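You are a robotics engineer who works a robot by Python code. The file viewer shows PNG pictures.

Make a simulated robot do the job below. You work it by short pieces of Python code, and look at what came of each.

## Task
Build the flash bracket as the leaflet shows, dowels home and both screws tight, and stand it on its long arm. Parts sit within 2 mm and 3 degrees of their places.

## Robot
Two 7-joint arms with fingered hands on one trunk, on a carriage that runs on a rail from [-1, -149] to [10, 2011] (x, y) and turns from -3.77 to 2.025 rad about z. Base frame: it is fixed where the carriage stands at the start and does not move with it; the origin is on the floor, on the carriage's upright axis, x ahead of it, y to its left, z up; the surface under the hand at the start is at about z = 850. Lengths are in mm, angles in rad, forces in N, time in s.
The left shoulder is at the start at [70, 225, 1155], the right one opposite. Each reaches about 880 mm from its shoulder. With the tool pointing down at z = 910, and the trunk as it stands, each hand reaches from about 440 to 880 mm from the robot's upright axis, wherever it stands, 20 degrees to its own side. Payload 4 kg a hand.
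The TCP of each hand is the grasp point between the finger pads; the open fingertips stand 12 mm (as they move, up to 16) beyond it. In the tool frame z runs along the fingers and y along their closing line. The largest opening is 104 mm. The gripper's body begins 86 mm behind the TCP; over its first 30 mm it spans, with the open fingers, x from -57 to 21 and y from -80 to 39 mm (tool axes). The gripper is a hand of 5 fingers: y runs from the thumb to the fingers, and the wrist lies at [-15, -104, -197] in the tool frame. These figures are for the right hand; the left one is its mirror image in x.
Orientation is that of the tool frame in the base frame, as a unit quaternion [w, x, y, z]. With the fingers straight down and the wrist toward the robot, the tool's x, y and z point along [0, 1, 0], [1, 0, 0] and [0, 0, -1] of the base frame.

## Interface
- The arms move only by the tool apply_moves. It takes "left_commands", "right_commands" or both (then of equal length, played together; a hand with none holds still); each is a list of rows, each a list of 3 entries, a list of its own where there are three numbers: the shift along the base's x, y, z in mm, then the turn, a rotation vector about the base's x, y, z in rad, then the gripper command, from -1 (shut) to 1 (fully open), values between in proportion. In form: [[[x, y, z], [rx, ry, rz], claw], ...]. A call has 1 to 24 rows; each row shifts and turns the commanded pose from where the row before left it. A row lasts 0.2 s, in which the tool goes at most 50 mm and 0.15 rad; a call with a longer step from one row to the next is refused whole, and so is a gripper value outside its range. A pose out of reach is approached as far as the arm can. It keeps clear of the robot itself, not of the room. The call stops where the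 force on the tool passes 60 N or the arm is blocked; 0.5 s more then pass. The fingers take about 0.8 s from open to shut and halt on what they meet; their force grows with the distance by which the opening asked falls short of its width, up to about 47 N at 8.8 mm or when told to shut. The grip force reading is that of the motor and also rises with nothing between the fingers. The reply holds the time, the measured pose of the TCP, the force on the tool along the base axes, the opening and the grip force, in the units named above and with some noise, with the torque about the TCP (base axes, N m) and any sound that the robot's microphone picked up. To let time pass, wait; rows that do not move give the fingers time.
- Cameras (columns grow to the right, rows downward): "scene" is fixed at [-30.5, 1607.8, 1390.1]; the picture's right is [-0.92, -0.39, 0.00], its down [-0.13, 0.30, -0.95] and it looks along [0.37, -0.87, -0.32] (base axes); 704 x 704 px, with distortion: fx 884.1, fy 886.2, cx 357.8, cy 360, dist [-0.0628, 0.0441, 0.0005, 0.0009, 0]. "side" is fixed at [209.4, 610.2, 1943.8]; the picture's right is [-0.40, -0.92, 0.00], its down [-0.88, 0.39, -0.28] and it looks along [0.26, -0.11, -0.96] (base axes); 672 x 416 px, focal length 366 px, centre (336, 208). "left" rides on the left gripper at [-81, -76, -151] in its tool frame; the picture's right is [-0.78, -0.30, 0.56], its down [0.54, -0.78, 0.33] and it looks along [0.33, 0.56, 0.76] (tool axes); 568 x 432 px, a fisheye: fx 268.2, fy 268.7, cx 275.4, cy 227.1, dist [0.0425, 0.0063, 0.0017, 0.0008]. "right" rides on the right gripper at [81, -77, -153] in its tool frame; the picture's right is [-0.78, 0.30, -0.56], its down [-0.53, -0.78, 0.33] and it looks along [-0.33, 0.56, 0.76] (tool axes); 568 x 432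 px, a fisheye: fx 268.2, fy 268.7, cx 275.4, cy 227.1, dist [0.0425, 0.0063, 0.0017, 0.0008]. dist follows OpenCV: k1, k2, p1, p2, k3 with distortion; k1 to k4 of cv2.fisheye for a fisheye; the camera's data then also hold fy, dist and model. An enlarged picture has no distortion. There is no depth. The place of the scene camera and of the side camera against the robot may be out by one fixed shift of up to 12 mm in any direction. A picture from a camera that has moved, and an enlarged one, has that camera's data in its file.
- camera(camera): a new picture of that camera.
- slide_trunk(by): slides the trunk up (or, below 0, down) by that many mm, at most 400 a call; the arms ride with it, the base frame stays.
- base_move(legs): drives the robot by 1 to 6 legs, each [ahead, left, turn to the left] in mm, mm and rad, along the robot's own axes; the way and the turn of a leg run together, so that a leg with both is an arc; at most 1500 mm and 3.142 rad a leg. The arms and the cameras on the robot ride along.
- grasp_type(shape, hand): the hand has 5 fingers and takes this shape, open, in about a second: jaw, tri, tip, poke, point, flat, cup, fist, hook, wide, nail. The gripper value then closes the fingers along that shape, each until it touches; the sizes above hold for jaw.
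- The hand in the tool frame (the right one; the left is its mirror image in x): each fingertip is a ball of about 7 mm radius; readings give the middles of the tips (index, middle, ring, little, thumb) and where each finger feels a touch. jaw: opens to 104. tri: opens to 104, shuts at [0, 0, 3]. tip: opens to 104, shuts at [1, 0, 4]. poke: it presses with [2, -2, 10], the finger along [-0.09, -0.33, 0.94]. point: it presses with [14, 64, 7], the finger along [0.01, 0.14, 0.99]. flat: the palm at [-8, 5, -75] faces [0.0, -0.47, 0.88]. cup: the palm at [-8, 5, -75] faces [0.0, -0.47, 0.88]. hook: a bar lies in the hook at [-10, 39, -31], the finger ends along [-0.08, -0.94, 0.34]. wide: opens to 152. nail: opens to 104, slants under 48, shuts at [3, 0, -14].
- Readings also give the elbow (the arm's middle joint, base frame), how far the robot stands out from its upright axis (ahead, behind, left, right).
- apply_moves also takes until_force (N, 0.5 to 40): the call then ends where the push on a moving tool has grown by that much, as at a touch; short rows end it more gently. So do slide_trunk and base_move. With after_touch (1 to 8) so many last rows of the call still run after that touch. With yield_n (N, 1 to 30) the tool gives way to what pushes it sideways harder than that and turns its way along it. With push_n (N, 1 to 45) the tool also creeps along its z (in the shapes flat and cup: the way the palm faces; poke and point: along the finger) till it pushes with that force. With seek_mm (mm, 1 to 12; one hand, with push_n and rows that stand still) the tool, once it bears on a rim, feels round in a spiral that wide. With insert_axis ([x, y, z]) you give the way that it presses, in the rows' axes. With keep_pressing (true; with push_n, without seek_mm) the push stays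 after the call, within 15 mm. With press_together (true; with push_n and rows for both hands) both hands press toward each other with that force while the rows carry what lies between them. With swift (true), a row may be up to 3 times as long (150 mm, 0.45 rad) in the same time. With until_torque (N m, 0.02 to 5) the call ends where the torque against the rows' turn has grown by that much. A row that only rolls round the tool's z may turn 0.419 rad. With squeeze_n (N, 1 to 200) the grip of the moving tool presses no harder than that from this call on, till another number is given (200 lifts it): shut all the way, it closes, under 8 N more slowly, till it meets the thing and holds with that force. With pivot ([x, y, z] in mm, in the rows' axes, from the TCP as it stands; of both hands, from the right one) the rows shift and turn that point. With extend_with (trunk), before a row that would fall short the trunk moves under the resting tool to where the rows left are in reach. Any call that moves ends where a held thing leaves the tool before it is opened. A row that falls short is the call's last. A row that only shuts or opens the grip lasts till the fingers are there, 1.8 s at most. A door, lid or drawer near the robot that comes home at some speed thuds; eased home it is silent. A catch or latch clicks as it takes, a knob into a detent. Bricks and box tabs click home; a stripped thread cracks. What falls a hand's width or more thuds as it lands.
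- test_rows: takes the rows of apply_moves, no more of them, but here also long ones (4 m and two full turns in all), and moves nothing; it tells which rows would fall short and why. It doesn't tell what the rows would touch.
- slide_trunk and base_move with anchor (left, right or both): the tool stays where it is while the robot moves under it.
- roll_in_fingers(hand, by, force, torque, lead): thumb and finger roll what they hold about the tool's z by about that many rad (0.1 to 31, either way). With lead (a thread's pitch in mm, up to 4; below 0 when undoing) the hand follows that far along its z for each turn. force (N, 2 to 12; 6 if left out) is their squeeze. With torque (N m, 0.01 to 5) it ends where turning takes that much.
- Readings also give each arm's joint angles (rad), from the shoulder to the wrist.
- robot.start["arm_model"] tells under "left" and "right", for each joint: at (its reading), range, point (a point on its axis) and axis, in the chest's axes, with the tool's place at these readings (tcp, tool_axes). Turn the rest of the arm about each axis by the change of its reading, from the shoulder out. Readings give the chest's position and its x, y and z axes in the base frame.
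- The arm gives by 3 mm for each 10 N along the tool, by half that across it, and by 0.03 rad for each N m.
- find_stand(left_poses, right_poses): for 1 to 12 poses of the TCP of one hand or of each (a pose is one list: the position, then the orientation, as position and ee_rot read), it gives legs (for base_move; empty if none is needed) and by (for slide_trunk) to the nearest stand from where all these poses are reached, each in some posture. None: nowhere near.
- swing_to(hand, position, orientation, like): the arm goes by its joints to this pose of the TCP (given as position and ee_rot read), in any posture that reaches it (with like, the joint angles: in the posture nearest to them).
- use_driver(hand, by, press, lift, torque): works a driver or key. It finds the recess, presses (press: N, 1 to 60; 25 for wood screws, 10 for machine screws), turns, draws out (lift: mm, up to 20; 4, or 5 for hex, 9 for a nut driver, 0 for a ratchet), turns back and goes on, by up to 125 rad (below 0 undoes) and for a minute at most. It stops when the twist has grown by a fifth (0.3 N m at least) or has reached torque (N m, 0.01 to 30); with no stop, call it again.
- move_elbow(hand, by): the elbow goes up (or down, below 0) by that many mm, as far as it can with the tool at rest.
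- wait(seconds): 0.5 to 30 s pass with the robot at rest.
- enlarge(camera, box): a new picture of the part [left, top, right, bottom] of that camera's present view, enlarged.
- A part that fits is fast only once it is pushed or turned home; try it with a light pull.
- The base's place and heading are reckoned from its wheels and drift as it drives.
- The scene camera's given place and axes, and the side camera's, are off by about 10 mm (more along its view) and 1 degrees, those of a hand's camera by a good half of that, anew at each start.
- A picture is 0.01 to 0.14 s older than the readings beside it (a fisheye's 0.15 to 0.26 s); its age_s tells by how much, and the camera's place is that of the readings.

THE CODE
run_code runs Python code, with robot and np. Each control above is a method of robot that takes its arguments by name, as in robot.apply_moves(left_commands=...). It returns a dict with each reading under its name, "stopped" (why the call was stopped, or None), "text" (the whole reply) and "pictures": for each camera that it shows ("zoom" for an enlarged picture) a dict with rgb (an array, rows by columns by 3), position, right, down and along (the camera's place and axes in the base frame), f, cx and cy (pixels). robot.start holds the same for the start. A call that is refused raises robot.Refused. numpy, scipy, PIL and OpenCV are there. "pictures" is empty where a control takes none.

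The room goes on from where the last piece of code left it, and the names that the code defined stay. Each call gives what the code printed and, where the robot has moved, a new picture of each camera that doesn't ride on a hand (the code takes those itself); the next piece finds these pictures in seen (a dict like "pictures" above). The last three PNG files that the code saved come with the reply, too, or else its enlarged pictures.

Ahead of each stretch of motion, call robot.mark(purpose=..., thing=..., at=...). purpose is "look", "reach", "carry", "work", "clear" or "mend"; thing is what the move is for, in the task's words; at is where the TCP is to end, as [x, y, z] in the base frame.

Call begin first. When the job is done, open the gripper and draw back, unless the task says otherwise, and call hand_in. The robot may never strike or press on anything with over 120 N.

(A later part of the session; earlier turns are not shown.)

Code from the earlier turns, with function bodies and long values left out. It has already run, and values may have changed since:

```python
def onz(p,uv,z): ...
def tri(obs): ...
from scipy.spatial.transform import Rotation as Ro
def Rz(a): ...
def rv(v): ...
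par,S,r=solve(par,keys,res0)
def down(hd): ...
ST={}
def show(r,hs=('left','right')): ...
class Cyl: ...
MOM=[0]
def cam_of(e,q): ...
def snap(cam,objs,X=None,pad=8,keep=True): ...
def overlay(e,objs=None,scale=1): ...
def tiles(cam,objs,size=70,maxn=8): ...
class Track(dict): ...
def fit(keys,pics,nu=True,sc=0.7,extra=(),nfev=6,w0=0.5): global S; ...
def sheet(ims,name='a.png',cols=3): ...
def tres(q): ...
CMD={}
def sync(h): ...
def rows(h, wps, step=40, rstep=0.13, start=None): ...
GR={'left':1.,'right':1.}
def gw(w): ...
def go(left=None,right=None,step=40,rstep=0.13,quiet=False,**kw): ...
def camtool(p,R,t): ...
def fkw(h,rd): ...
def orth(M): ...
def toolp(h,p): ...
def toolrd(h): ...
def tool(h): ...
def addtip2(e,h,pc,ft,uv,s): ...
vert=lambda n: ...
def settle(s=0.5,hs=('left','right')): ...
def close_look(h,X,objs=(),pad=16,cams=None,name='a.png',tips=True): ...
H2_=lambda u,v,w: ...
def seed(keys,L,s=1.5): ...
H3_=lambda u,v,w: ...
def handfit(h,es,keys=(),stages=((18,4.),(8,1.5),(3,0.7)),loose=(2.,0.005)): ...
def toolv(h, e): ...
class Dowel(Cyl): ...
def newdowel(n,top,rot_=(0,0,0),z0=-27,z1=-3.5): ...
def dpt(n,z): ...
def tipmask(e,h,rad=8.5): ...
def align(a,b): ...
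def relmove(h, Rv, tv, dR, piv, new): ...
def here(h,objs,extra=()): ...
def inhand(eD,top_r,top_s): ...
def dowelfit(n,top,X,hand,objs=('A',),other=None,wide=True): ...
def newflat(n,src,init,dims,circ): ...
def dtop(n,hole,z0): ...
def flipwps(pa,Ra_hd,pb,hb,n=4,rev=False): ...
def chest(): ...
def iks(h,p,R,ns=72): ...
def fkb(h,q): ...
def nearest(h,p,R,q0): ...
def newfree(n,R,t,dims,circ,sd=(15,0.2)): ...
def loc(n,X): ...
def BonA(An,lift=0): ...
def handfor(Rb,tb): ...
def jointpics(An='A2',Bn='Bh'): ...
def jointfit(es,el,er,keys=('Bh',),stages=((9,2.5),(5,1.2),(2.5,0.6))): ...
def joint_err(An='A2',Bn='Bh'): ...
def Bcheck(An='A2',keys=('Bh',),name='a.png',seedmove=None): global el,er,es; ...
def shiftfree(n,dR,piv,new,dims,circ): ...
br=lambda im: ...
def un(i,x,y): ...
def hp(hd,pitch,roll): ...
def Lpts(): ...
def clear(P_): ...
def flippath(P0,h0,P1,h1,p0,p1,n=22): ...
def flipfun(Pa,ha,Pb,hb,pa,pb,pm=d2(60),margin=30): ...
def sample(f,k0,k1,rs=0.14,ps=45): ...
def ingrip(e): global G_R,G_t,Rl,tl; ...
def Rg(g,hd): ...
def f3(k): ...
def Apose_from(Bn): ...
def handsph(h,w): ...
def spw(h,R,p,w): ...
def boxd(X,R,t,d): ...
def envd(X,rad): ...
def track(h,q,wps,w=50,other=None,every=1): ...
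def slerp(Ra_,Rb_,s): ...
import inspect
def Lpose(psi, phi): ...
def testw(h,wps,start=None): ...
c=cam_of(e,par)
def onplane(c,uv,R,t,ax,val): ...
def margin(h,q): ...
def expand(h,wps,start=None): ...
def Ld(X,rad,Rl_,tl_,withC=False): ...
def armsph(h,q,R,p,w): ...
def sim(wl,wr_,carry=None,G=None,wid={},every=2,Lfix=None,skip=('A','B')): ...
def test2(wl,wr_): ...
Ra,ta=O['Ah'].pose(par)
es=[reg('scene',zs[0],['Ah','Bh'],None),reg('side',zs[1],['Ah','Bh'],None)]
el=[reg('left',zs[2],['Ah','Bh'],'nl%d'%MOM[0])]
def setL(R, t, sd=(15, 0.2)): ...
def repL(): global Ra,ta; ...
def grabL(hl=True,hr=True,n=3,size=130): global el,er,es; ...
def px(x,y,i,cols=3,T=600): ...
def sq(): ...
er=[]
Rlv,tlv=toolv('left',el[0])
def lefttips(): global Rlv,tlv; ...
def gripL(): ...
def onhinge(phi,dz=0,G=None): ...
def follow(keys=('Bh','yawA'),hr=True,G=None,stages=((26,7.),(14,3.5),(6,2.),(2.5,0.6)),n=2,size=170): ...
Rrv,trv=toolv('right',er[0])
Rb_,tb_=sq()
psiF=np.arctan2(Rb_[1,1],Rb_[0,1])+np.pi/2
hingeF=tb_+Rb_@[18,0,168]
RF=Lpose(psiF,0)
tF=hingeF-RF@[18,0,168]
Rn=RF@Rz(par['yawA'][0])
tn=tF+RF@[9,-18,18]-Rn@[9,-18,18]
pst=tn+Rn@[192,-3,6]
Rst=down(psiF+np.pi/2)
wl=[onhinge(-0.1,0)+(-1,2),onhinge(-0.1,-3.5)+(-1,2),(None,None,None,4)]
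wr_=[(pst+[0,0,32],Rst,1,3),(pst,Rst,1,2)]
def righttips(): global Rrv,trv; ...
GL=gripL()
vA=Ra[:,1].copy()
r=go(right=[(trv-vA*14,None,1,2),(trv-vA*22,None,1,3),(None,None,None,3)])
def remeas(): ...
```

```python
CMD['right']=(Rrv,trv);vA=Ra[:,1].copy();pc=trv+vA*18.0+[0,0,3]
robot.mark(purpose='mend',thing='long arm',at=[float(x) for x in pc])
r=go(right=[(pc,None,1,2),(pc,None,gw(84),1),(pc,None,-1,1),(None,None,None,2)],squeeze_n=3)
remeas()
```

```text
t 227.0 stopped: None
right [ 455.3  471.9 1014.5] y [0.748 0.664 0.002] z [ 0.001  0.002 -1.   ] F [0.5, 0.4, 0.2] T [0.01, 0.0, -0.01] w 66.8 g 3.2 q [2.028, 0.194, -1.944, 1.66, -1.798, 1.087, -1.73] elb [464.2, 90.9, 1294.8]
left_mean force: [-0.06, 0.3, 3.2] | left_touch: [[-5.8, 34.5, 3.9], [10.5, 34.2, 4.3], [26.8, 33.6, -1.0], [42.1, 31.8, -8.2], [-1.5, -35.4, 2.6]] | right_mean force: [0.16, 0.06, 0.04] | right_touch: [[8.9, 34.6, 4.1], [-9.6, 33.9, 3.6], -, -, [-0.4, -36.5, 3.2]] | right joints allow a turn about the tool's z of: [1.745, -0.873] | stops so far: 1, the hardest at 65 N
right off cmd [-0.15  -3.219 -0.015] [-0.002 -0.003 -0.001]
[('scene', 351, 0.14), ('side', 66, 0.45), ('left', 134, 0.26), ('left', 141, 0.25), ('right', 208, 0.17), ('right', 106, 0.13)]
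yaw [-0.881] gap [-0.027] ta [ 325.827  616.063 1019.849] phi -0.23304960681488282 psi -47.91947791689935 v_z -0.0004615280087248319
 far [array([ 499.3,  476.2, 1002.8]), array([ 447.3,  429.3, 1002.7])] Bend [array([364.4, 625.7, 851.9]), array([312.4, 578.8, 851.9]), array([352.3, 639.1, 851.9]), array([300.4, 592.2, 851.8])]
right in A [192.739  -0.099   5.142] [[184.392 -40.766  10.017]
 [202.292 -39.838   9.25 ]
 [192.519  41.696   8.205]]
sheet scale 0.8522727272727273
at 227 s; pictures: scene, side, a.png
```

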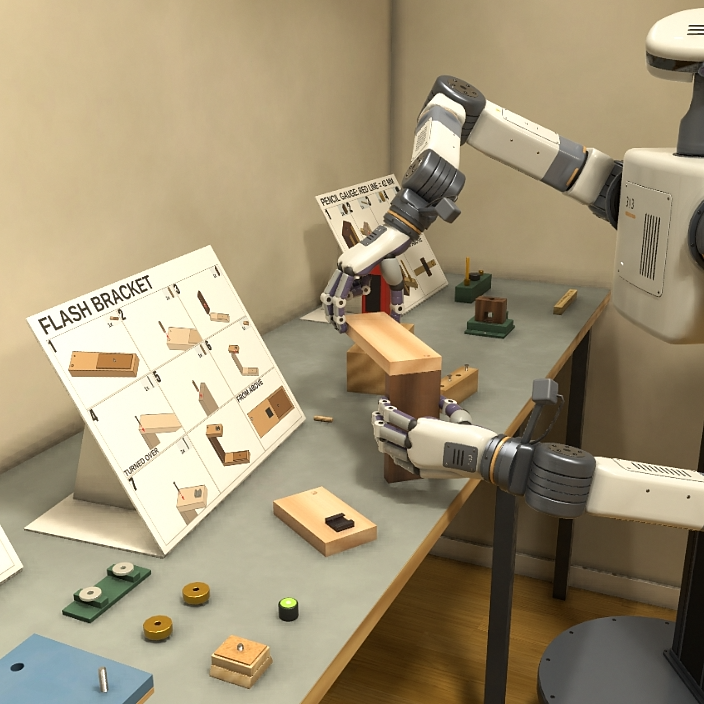

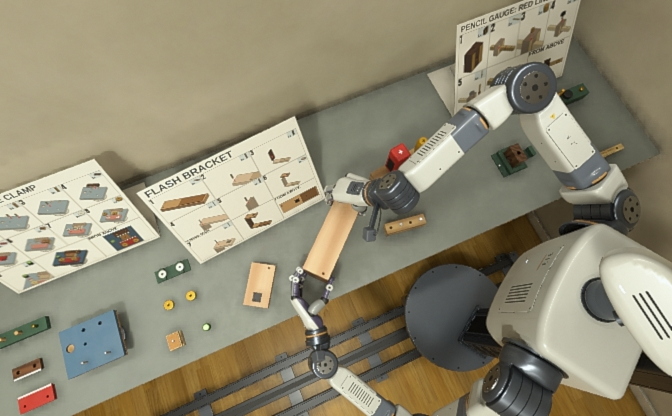

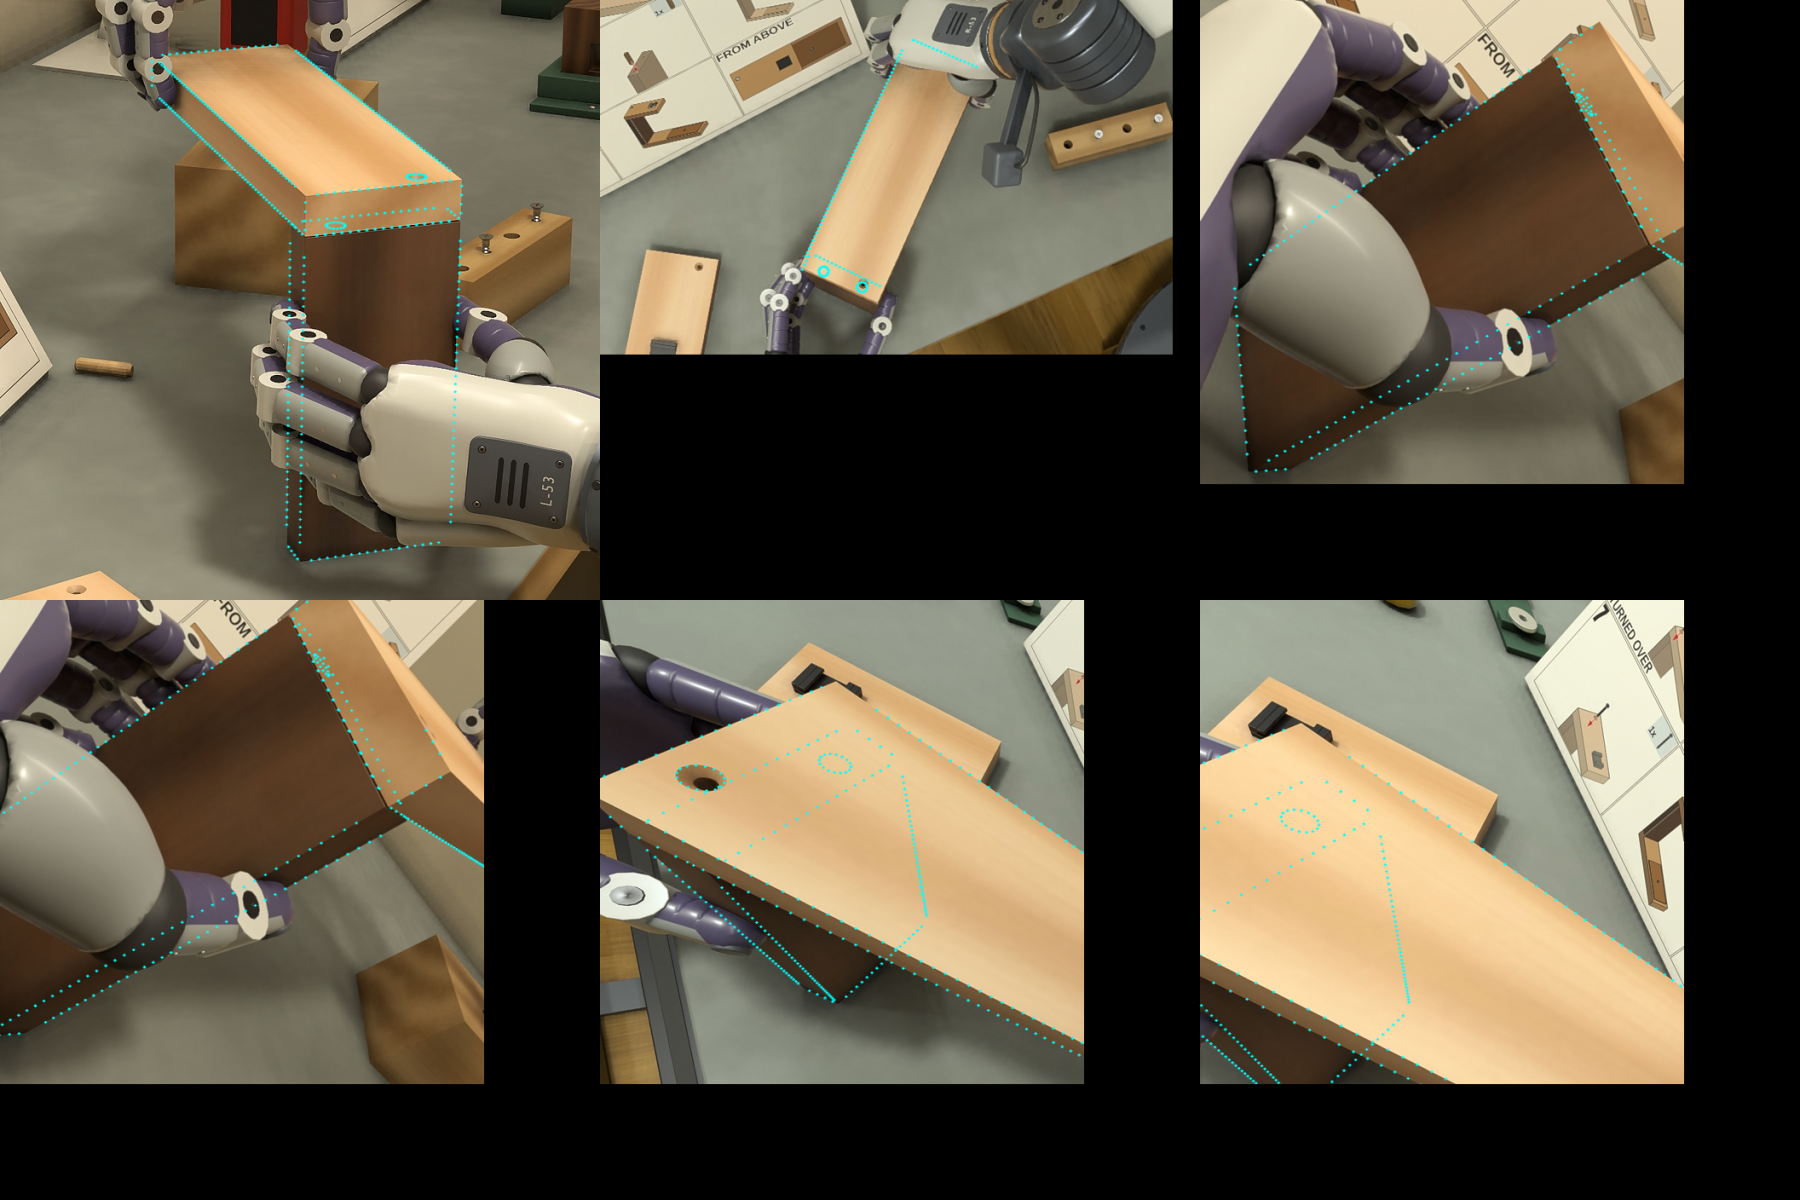

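```python
vA=Ra[:,1].copy();pc=CMD['right'][1]+vA*2.9
r=go(right=[(pc,None,-1,2),(None,None,None,3)])
remeas()
e1=snap('left',['Ah','Bh'],X=np.array([ta+Ra@[u,35,w] for u in(0,18) for w in(10,26)]),pad=6,keep=False)
e2=snap('left',['Ah','Bh'],X=np.array([ta+Ra@[u,-35,w] for u in(0,4) for w in(10,26)]),pad=12,keep=False)
e3=snap('scene',['Ah','Bh'],X=np.array([ta+Ra@[u,v,w] for u in(0,18) for v in(-35,35) for w in(0,26)]),pad=4,keep=False)
sheet([br(e['p']['rgb']) if False else e['p']['rgb'] for e in(e1,e2,e3)],'b.png',3)
```

```text
t 228.1 stopped: None
right [ 453.3  469.4 1014.4] y [0.748 0.664 0.001] z [-0.001  0.003 -1.   ] F [0.2, 0.8, -0.3] T [0.01, 0.01, 0.0] w 66.6 g 3.2 q [2.03, 0.197, -1.944, 1.669, -1.799, 1.091, -1.723] elb [463.0, 86.2, 1294.8]
left_mean force: [0.05, 0.23, 3.36] | left_touch: [[-5.7, 35.0, 4.7], [9.6, 33.8, 4.4], [27.5, 34.4, -0.5], [42.0, 32.9, -8.1], [-1.7, -36.4, 1.8]] | right_mean force: [0.35, 0.36, 0.24] | right_touch: [[8.8, 34.0, 4.1], [-8.3, 34.2, 3.7], -, -, [0.8, -36.6, 2.5]] | right joints allow a turn about the tool's z of: [1.745, -0.873] | stops so far: 1, the hardest at 65 N
right off cmd [ 1.694 -2.332 -0.708] [-0.005 -0.001 -0.002]
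[('scene', 351, 0.15), ('side', 69, 0.65), ('left', 129, 0.27), ('left', 136, 0.27), ('right', 207, 0.12), ('right', 115, 0.1)]
yaw [-0.395] gap [0.004] ta [ 325.852  615.861 1019.748] phi -0.2446192897557357 psi -48.56755716431633 v_z -0.00018742284468278587
 far [array([ 497.7,  474. , 1002.7]), array([ 445.2,  427.7, 1002.7])] Bend [array([364.5, 625. , 851.8]), array([312. , 578.7, 851.8]), array([352.6, 638.5, 851.8]), array([300.1, 592.2, 851.7])]
right in A [193.039  -0.046   5.121] [[184.246 -40.619  10.001]
 [202.156 -39.886   9.236]
 [191.979  42.255   8.169]]
sheet scale 0.8522727272727273
sheet scale 0.8522727272727273
at 228 s; pictures: scene, side, a.png, b.png
```

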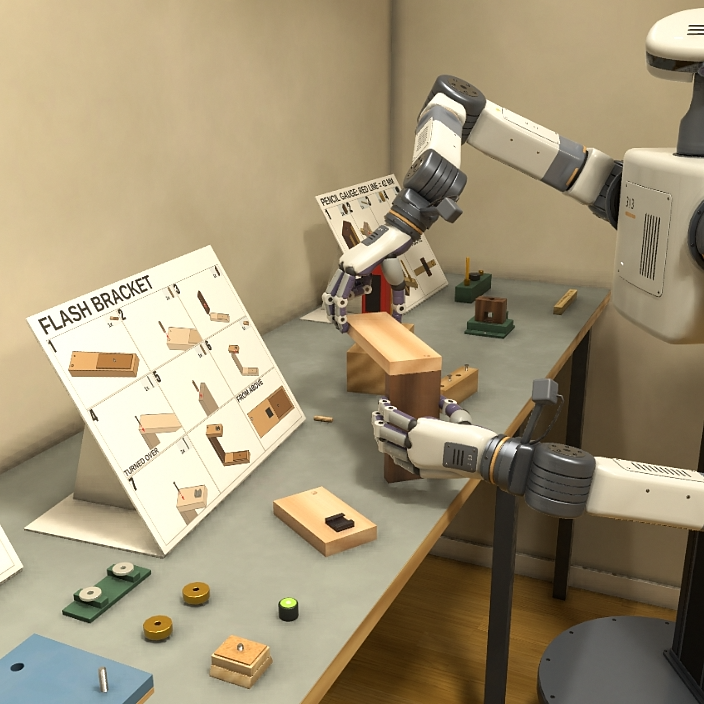

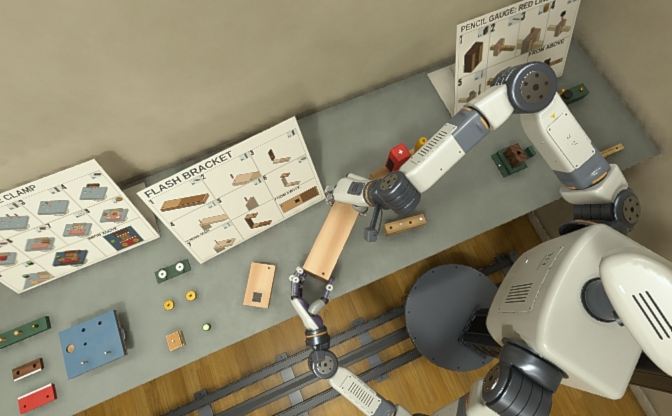

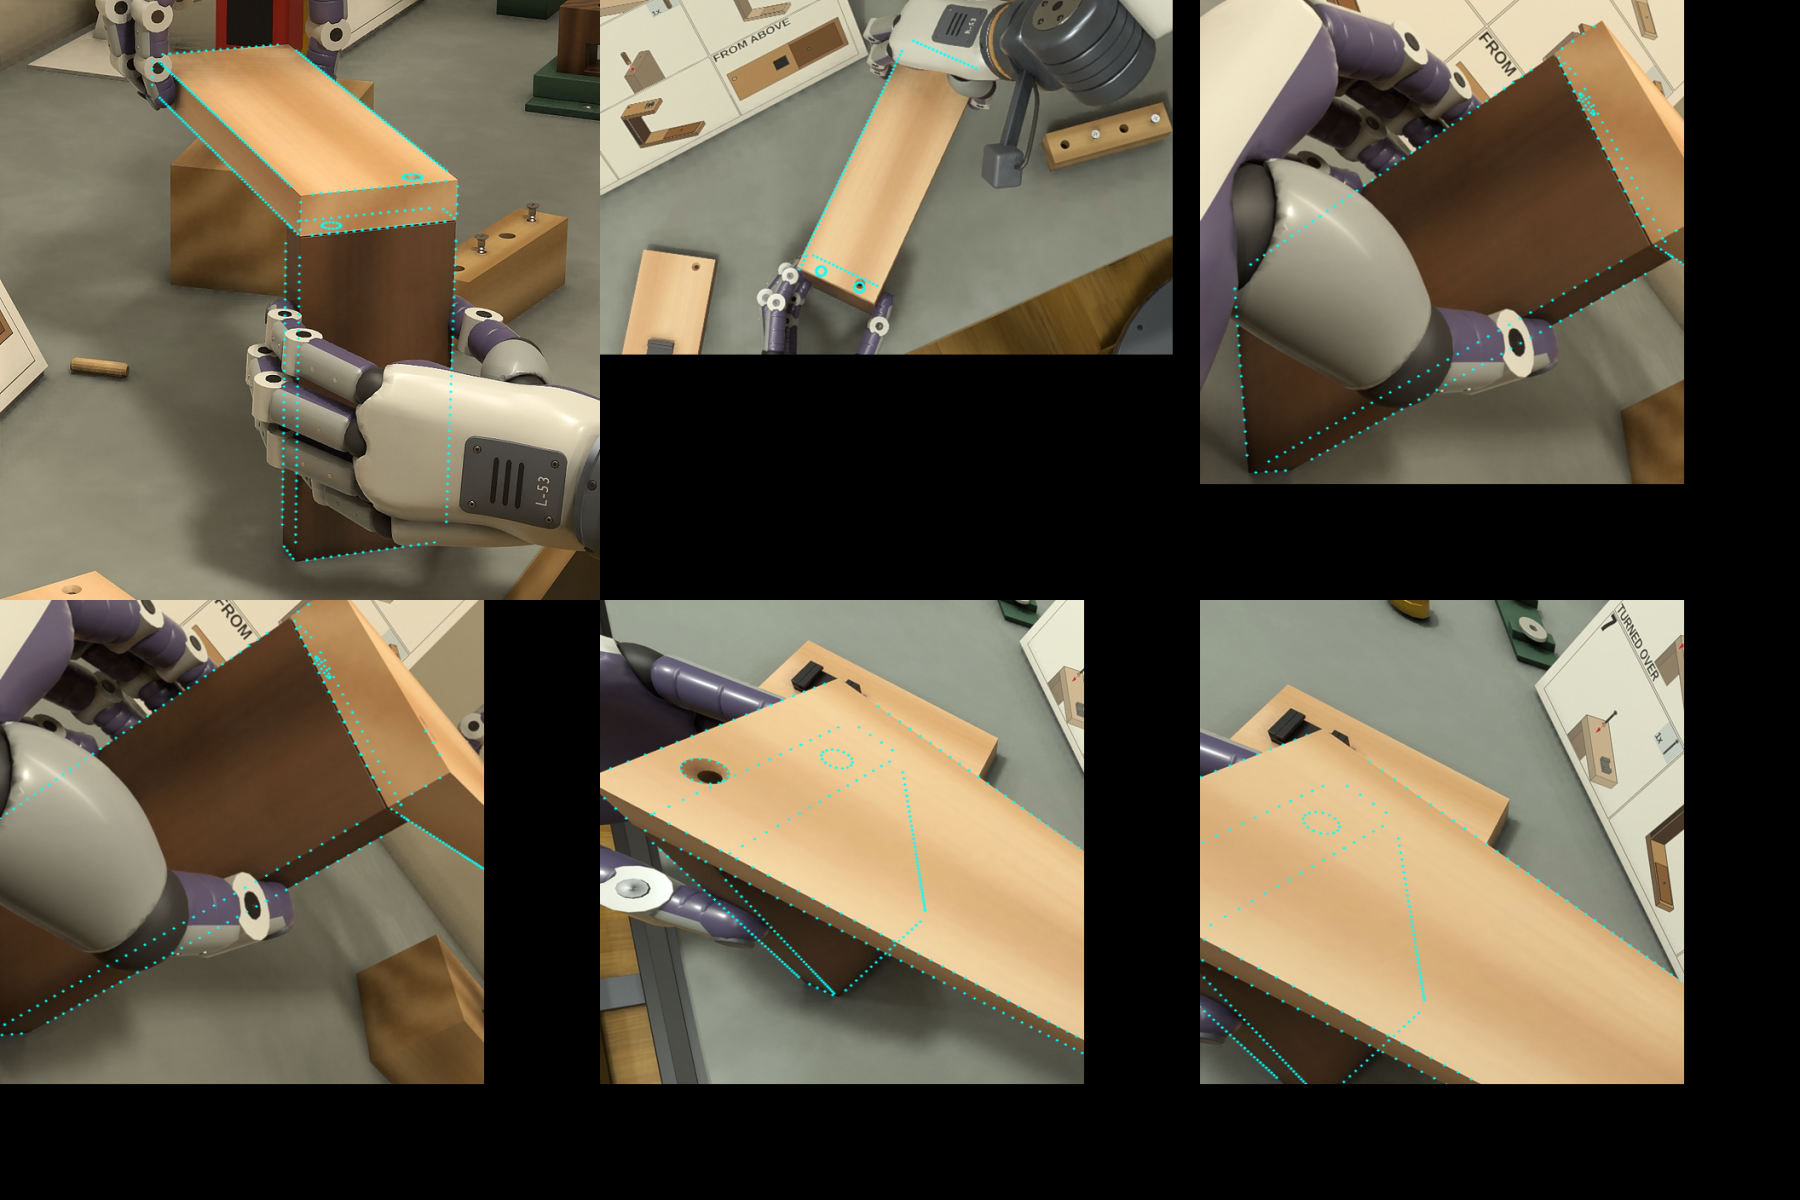

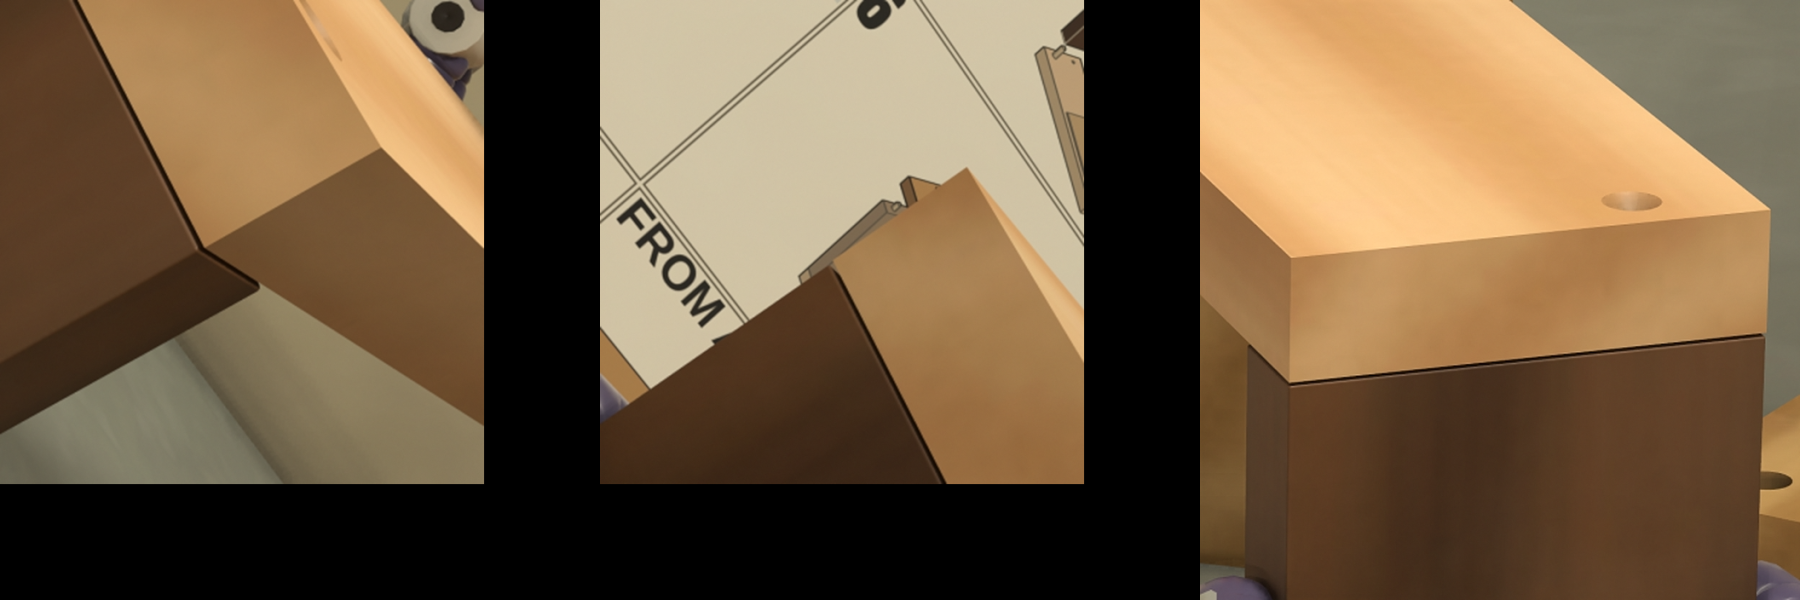

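```python
CMD['right']=(Rrv,trv);Rd=down(np.radians(7.6));pE=np.r_[par['E'][:2],1112.]
wr_=[(None,None,gw(86),1),(trv+[0,0,34],None,gw(86),2),(trv*0.6+pE*0.4+[0,0,42],rv(Ro.from_matrix(Rd@Rrv.T).as_rotvec()*0.4)@Rrv,gw(80),3),(pE,Rd,gw(80),4)]
Q=sim(None,wr_,wid={'left':70},every=2);test2(None,wr_)
robot.mark(purpose='reach',thing='driver',at=[float(pE[0]),float(pE[1]),1020.])
r=go(right=wr_,squeeze_n=200)
r=robot.grasp_type(shape='jaw',hand='right');MOM[0]+=1;show(r,('right',));GR['right']=1
XE=np.array([[par['E'][0]+a,par['E'][1]+b,z] for a in(-30,30) for b in(-30,30) for z in(915,1080)])
e1=snap('right',['K'],X=XE,keep=False);e2=snap('scene',['K'],X=XE,keep=False);e3=snap('side',['K'],X=XE,keep=False);e4=snap('left',['K'],X=XE,keep=False)
sheet([e['p']['rgb'] for e in(e1,e2,e3,e4)],'a.png',2)
```

```text
2 hands 172 Lmin z 1.0
    r [ 454.  471. 1032.] [ 2.05  0.2  -1.92  1.65 -1.76  1.11 -1.75] e0 elb [ 461.   87. 1302.] L (8, 162) {}
4 hands 210 Lmin z 1.0
    r [ 462.  447. 1065.] [ 2.12  0.25 -1.9   1.69 -1.71  1.18 -1.73] e0 elb [ 459.   65. 1321.] L (32, 195) {}
6 hands 263 Lmin z 1.0
    r [ 479.  400. 1096.] [ 2.21  0.34 -1.9   1.76 -1.65  1.28 -1.65] e0 elb [ 458.   27. 1340.] L (77, 245) {}
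8 hands 308 Lmin z 1.0
    r [ 498.  346. 1104.] [ 2.27  0.45 -1.94  1.86 -1.64  1.37 -1.53] e0 elb [ 458.  -12. 1348.] L (116, 292) {'driver': 37}
10 hands 354 Lmin z 1.0
    r [ 517.  293. 1112.] [ 2.33  0.55 -1.98  1.92 -1.61  1.47 -1.43] e0 elb [ 456.  -51. 1351.] L (159, 329) {'driver': 35}
10 rows: every row is in reach
t 231.4 stopped: None
right [ 517.2  292.9 1112.2] y [ 0.991  0.131 -0.002] z [-0.001 -0.007 -1.   ] F [-0.2, 0.9, -0.1] T [0.0, 0.04, 0.01] w 78.9 g 0.1 q [2.327, 0.55, -1.986, 1.922, -1.613, 1.466, -1.438] elb [455.1, -52.5, 1353.0]
left_touch: [[-6.2, 34.7, 3.8], [9.7, 34.6, 3.8], [26.9, 34.2, 0.1], [43.2, 31.4, -8.1], [-0.7, -36.5, 1.9]] | right joints allow a turn about the tool's z of: [5.061, -1.222] | stops so far: 1, the hardest at 65 N
right off cmd [ 0.287 -1.17  -0.156] [-0.005  0.    -0.   ]
t 232.3 stopped: None
right [ 517.4  292.7 1111.9] y [ 0.991  0.134 -0.002] z [-0.001 -0.007 -1.   ] F [0.6, -0.4, 0.3] T [-0.01, -0.01, -0.02] w 103.6 g 0.1 q [2.327, 0.548, -1.986, 1.922, -1.613, 1.466, -1.44] elb [455.1, -52.5, 1353.0]
left_touch: [[-6.0, 34.8, 4.4], [10.5, 34.6, 4.4], [26.5, 33.6, 0.6], [41.4, 33.6, -8.1], [-1.0, -35.6, 1.7]] | stops so far: 1, the hardest at 65 N
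at 232 s; pictures: scene, side, a.png
```

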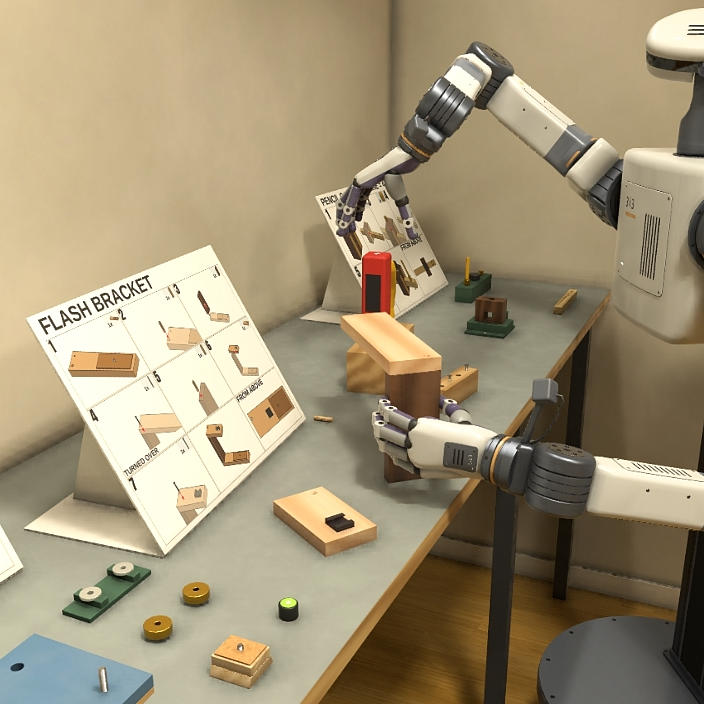

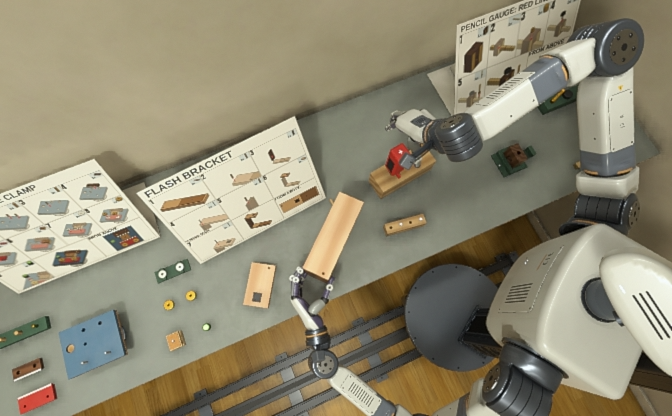

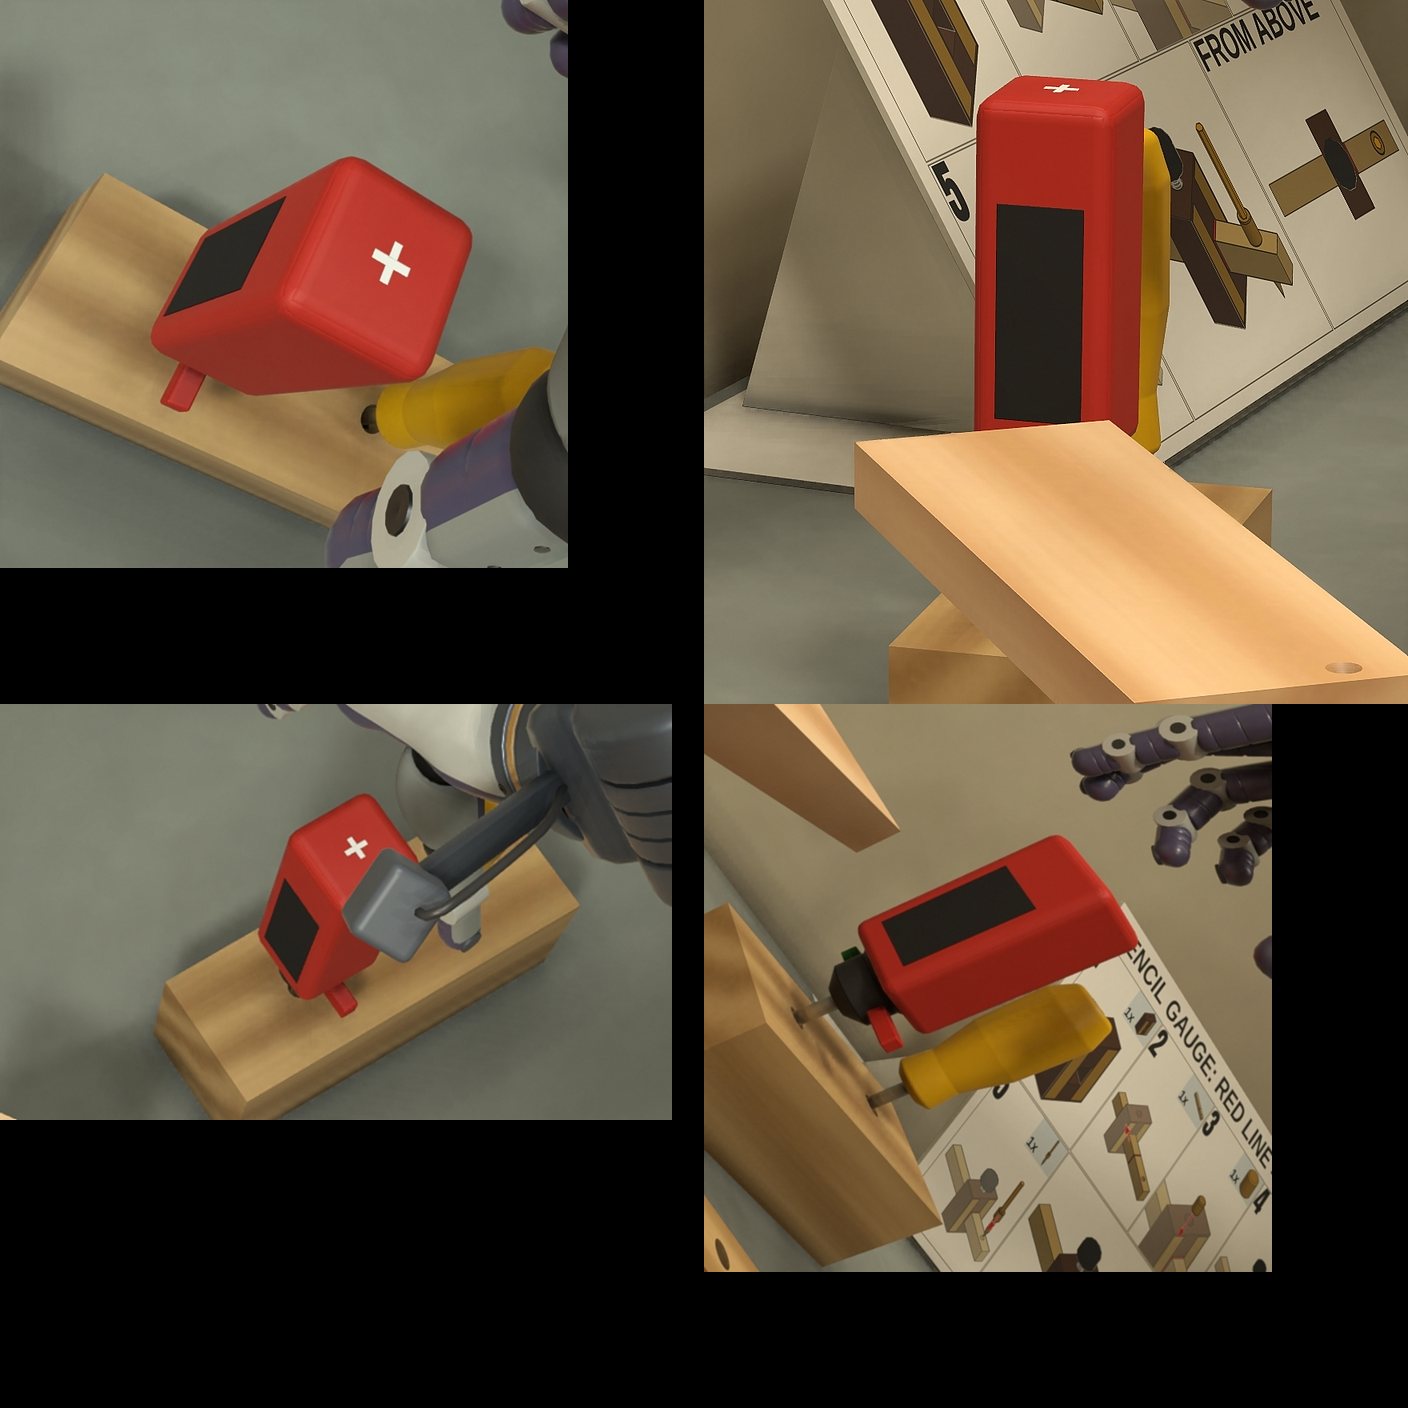

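```python
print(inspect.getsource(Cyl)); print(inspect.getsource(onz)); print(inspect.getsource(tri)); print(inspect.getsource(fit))
er=tiles('right',['K','H4'],size=150,maxn=3);Rrv,trv=handfit('right',er)
c=cam_of(e1,par)
P_=[np.ravel(onz(c,uv,1076.3)) for uv in((391,263),(399,243),(383,283),(373,254),(409,272))];print(P_[0],np.degrees(np.arctan2(*(P_[1]-P_[2])[1::-1])),np.degrees(np.arctan2(*(P_[3]-P_[4])[1::-1])))
print(trv,Rrv,CMD['right'][1]);print(tri([(c,(391,263)),(cam_of(e2,par),(1061-704,89)),(cam_of(e3,par),(356,848-704))]))
sheet([overlay(e) for e in er],'a.png',3)
```

```text
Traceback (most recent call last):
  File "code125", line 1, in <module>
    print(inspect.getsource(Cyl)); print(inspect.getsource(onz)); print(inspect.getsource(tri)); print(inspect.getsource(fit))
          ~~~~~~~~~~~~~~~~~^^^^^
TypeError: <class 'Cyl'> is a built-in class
at 232 s; pictures: none, as the robot has not moved
```

```python
er=tiles('right',['K','H4'],size=150,maxn=3);Rrv,trv=handfit('right',er)
c=cam_of(e1,par)
P_=[np.ravel(onz(c,uv,1076.3)) for uv in((391,263),(399,243),(383,283),(373,254),(409,272))];print(P_[0],np.degrees(np.arctan2(*(P_[1]-P_[2])[1::-1])),np.degrees(np.arctan2(*(P_[3]-P_[4])[1::-1])))
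print(trv,Rrv,CMD['right'][1])
sheet([overlay(e) for e in er],'a.png',3)
```

```text
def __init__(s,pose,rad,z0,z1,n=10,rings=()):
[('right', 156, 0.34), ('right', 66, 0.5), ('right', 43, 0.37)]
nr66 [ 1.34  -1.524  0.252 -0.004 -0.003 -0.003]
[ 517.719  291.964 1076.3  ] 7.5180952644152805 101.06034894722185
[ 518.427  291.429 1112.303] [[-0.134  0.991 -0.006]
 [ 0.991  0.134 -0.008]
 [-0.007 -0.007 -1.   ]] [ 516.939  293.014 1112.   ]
at 232 s; pictures: a.png
```

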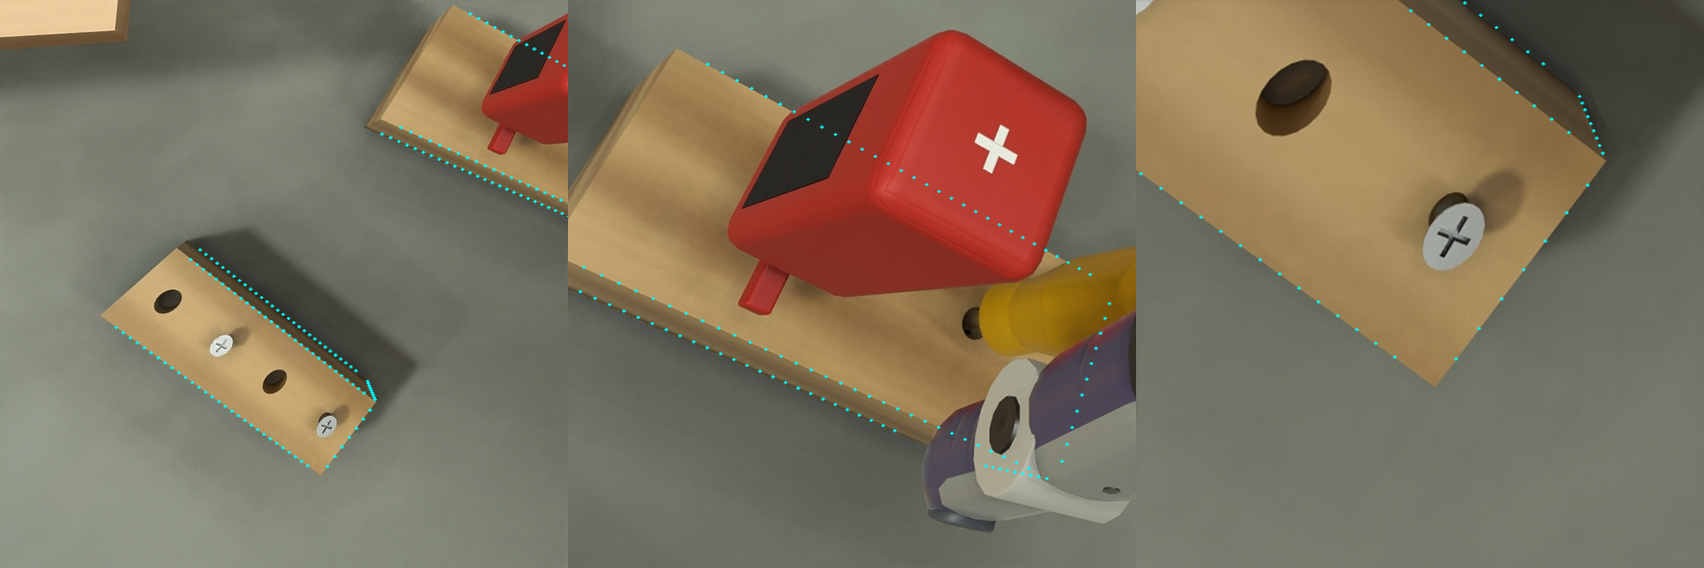

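```python
CMD['right']=(Rrv,trv);Rd=down(np.radians(8.0));pg=np.array([517.9,292.4,1019.])+Rd[:,0]*1.0
r=go(right=[(pg+[0,0,72],Rd,gw(64),2),(pg,Rd,gw(58),4),(pg,Rd,-1,1),(None,None,None,2)],squeeze_n=32);print(r['right_fingertips'])
```

```text
t 235.5 stopped: None
right [ 515.4  293.2 1016.5] y [0.99  0.142 0.005] z [ 0.004  0.005 -1.   ] F [-0.8, 0.1, -0.1] T [0.05, 0.01, 0.0] w 32.6 g 31.5 q [2.187, 0.536, -2.087, 2.03, -1.815, 1.36, -1.248] elb [479.0, -30.9, 1318.1]
left_mean force: [0.06, -0.12, 3.79] | left_touch: [[-6.5, 34.5, 4.5], [10.2, 34.1, 3.5], [27.0, 34.2, 0.2], [41.3, 33.2, -7.7], [-0.9, -35.2, 2.1]] | right_mean force: [0.21, 0.03, 0.06] | right_touch: [[5.0, 22.8, 3.9], [-11.4, 22.3, 4.4], [-21.9, 18.6, 1.3], -, [-0.3, -19.2, 2.7]] | right joints allow a turn about the tool's z of: [4.887, -1.222] | stops so far: 1, the hardest at 65 N
right off cmd [-2.752  0.709 -1.073] [ 0.004 -0.004  0.001]
[[5.5, 25.6, 3.1], [-12.5, 26.4, 3.7], [-28.1, 21.2, 0.3], [-43.2, 21.4, -11.9], [0.9, -23.6, 2.7]]
at 236 s; pictures: scene, side
```

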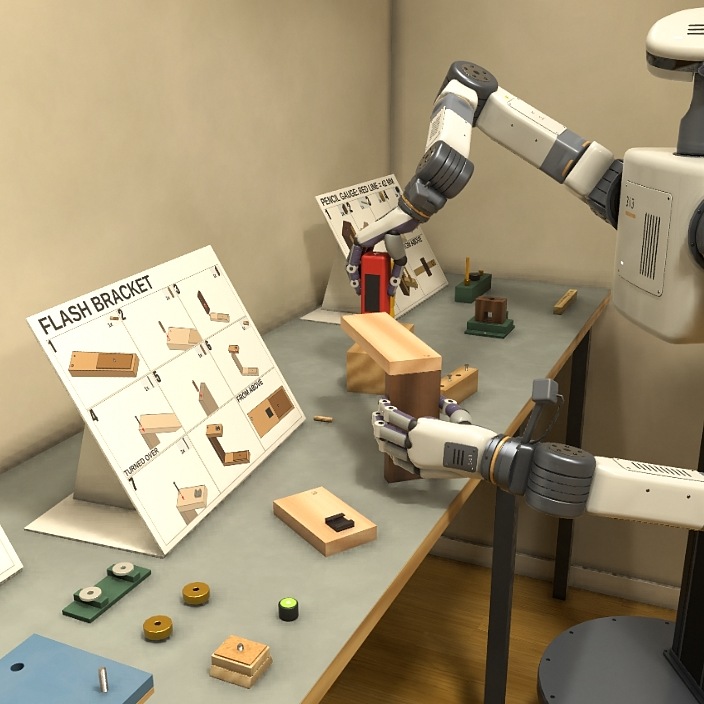

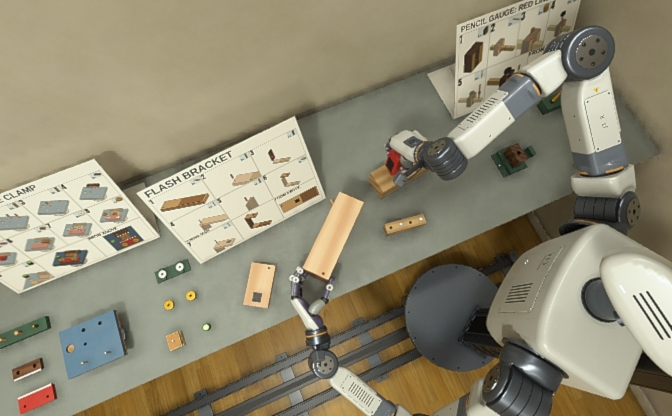

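```python
Rg0,pg0=CMD['right']
robot.mark(purpose='carry',thing='driver',at=[float(x) for x in pg0+[0,0,60]])
r=go(right=[(None,None,-1,3)],squeeze_n=200);print(r['right_fingertips'])
th=r['right_fingertips'][4][0]
if abs(th)<6:
    er=tiles('right',['K','H4'],size=150,maxn=2);Rgrip,tgrip=handfit('right',er);print('grip pose',tgrip,Rgrip)
    r=go(right=[(pg0+[0,0,10],None,-1,2),(pg0+[0,0,62],None,-1,3),(None,None,None,3)]);print(r['right_fingertips'])
    R_,t_=tool('right');XE=np.array([t_+R_@[a,b,z] for a in(-25,25) for b in(-25,25) for z in(40,150)])
    E4=[snap(c_,['K'],X=XE,keep=False) for c_ in('right','scene','side','left')]
    sheet([e['p']['rgb'] for e in E4],'a.png',2)
```

```text
t 236.2 stopped: None
right [ 515.7  293.1 1016.8] y [0.99  0.141 0.005] z [ 0.004  0.005 -1.   ] F [0.0, 0.3, 0.6] T [-0.02, -0.04, -0.02] w 28.3 g 46.9 q [2.187, 0.536, -2.087, 2.03, -1.815, 1.36, -1.248] elb [479.0, -30.9, 1318.1]
left_mean force: [-0.44, -0.21, 3.22] | left_touch: [[-6.1, 34.7, 4.6], [9.9, 34.1, 4.2], [27.1, 34.1, -0.1], [42.5, 32.6, -7.9], [-1.3, -35.0, 2.2]] | right_mean force: [0.11, 0.12, -0.11] | right_touch: [[7.0, 23.1, 4.2], [-10.3, 23.6, 4.1], [-21.2, 12.4, -2.0], -, [0.2, -19.1, 2.9]] | right joints allow a turn about the tool's z of: [4.887, -1.222] | stops so far: 1, the hardest at 65 N
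right off cmd [-2.422  0.524 -0.816] [ 0.004 -0.005  0.   ]
[[7.0, 25.6, 3.9], [-10.0, 27.1, 5.3], [-27.8, 12.9, -2.2], [-42.3, 18.2, -12.6], [-0.1, -23.0, 1.3]]
[('right', 143, 0.21), ('right', 100, 0.27)]
nr68 [ 0.755 -0.341  0.98  -0.    -0.004 -0.003]
grip pose [ 516.214  293.738 1017.646] [[-0.142  0.99   0.002]
 [ 0.99   0.142  0.005]
 [ 0.004  0.003 -1.   ]]
t 238.3 stopped: None
right [ 517.4  294.  1078.7] y [0.99  0.142 0.003] z [ 0.003  0.003 -1.   ] F [0.3, -0.5, -3.8] T [-0.01, 0.0, 0.0] w 27.2 g 47.2 q [2.285, 0.546, -2.025, 1.972, -1.681, 1.414, -1.368] elb [463.9, -49.2, 1342.0]
left_mean force: [-0.36, 0.0, 3.39] | left_touch: [[-6.0, 35.0, 4.1], [9.6, 34.0, 4.4], [26.8, 33.7, -0.5], [42.0, 33.3, -7.2], [-1.1, -36.7, 2.0]] | right_mean force: [0.06, -0.01, -3.08] | right_touch: [[6.5, 23.2, 4.0], [-11.5, 23.2, 3.8], -, -, [0.9, -19.2, 2.7]] | right joints allow a turn about the tool's z of: [5.061, -1.222] | stops so far: 1, the hardest at 65 N
right off cmd [-1.425  0.839 -1.882] [ 0.003 -0.004  0.001]
[[7.0, 25.6, 3.9], [-10.8, 26.5, 4.2], [-26.9, 15.8, 0.1], [-42.3, 18.2, -12.6], [1.3, -22.3, 3.1]]
at 238 s; pictures: scene, side, a.png
```

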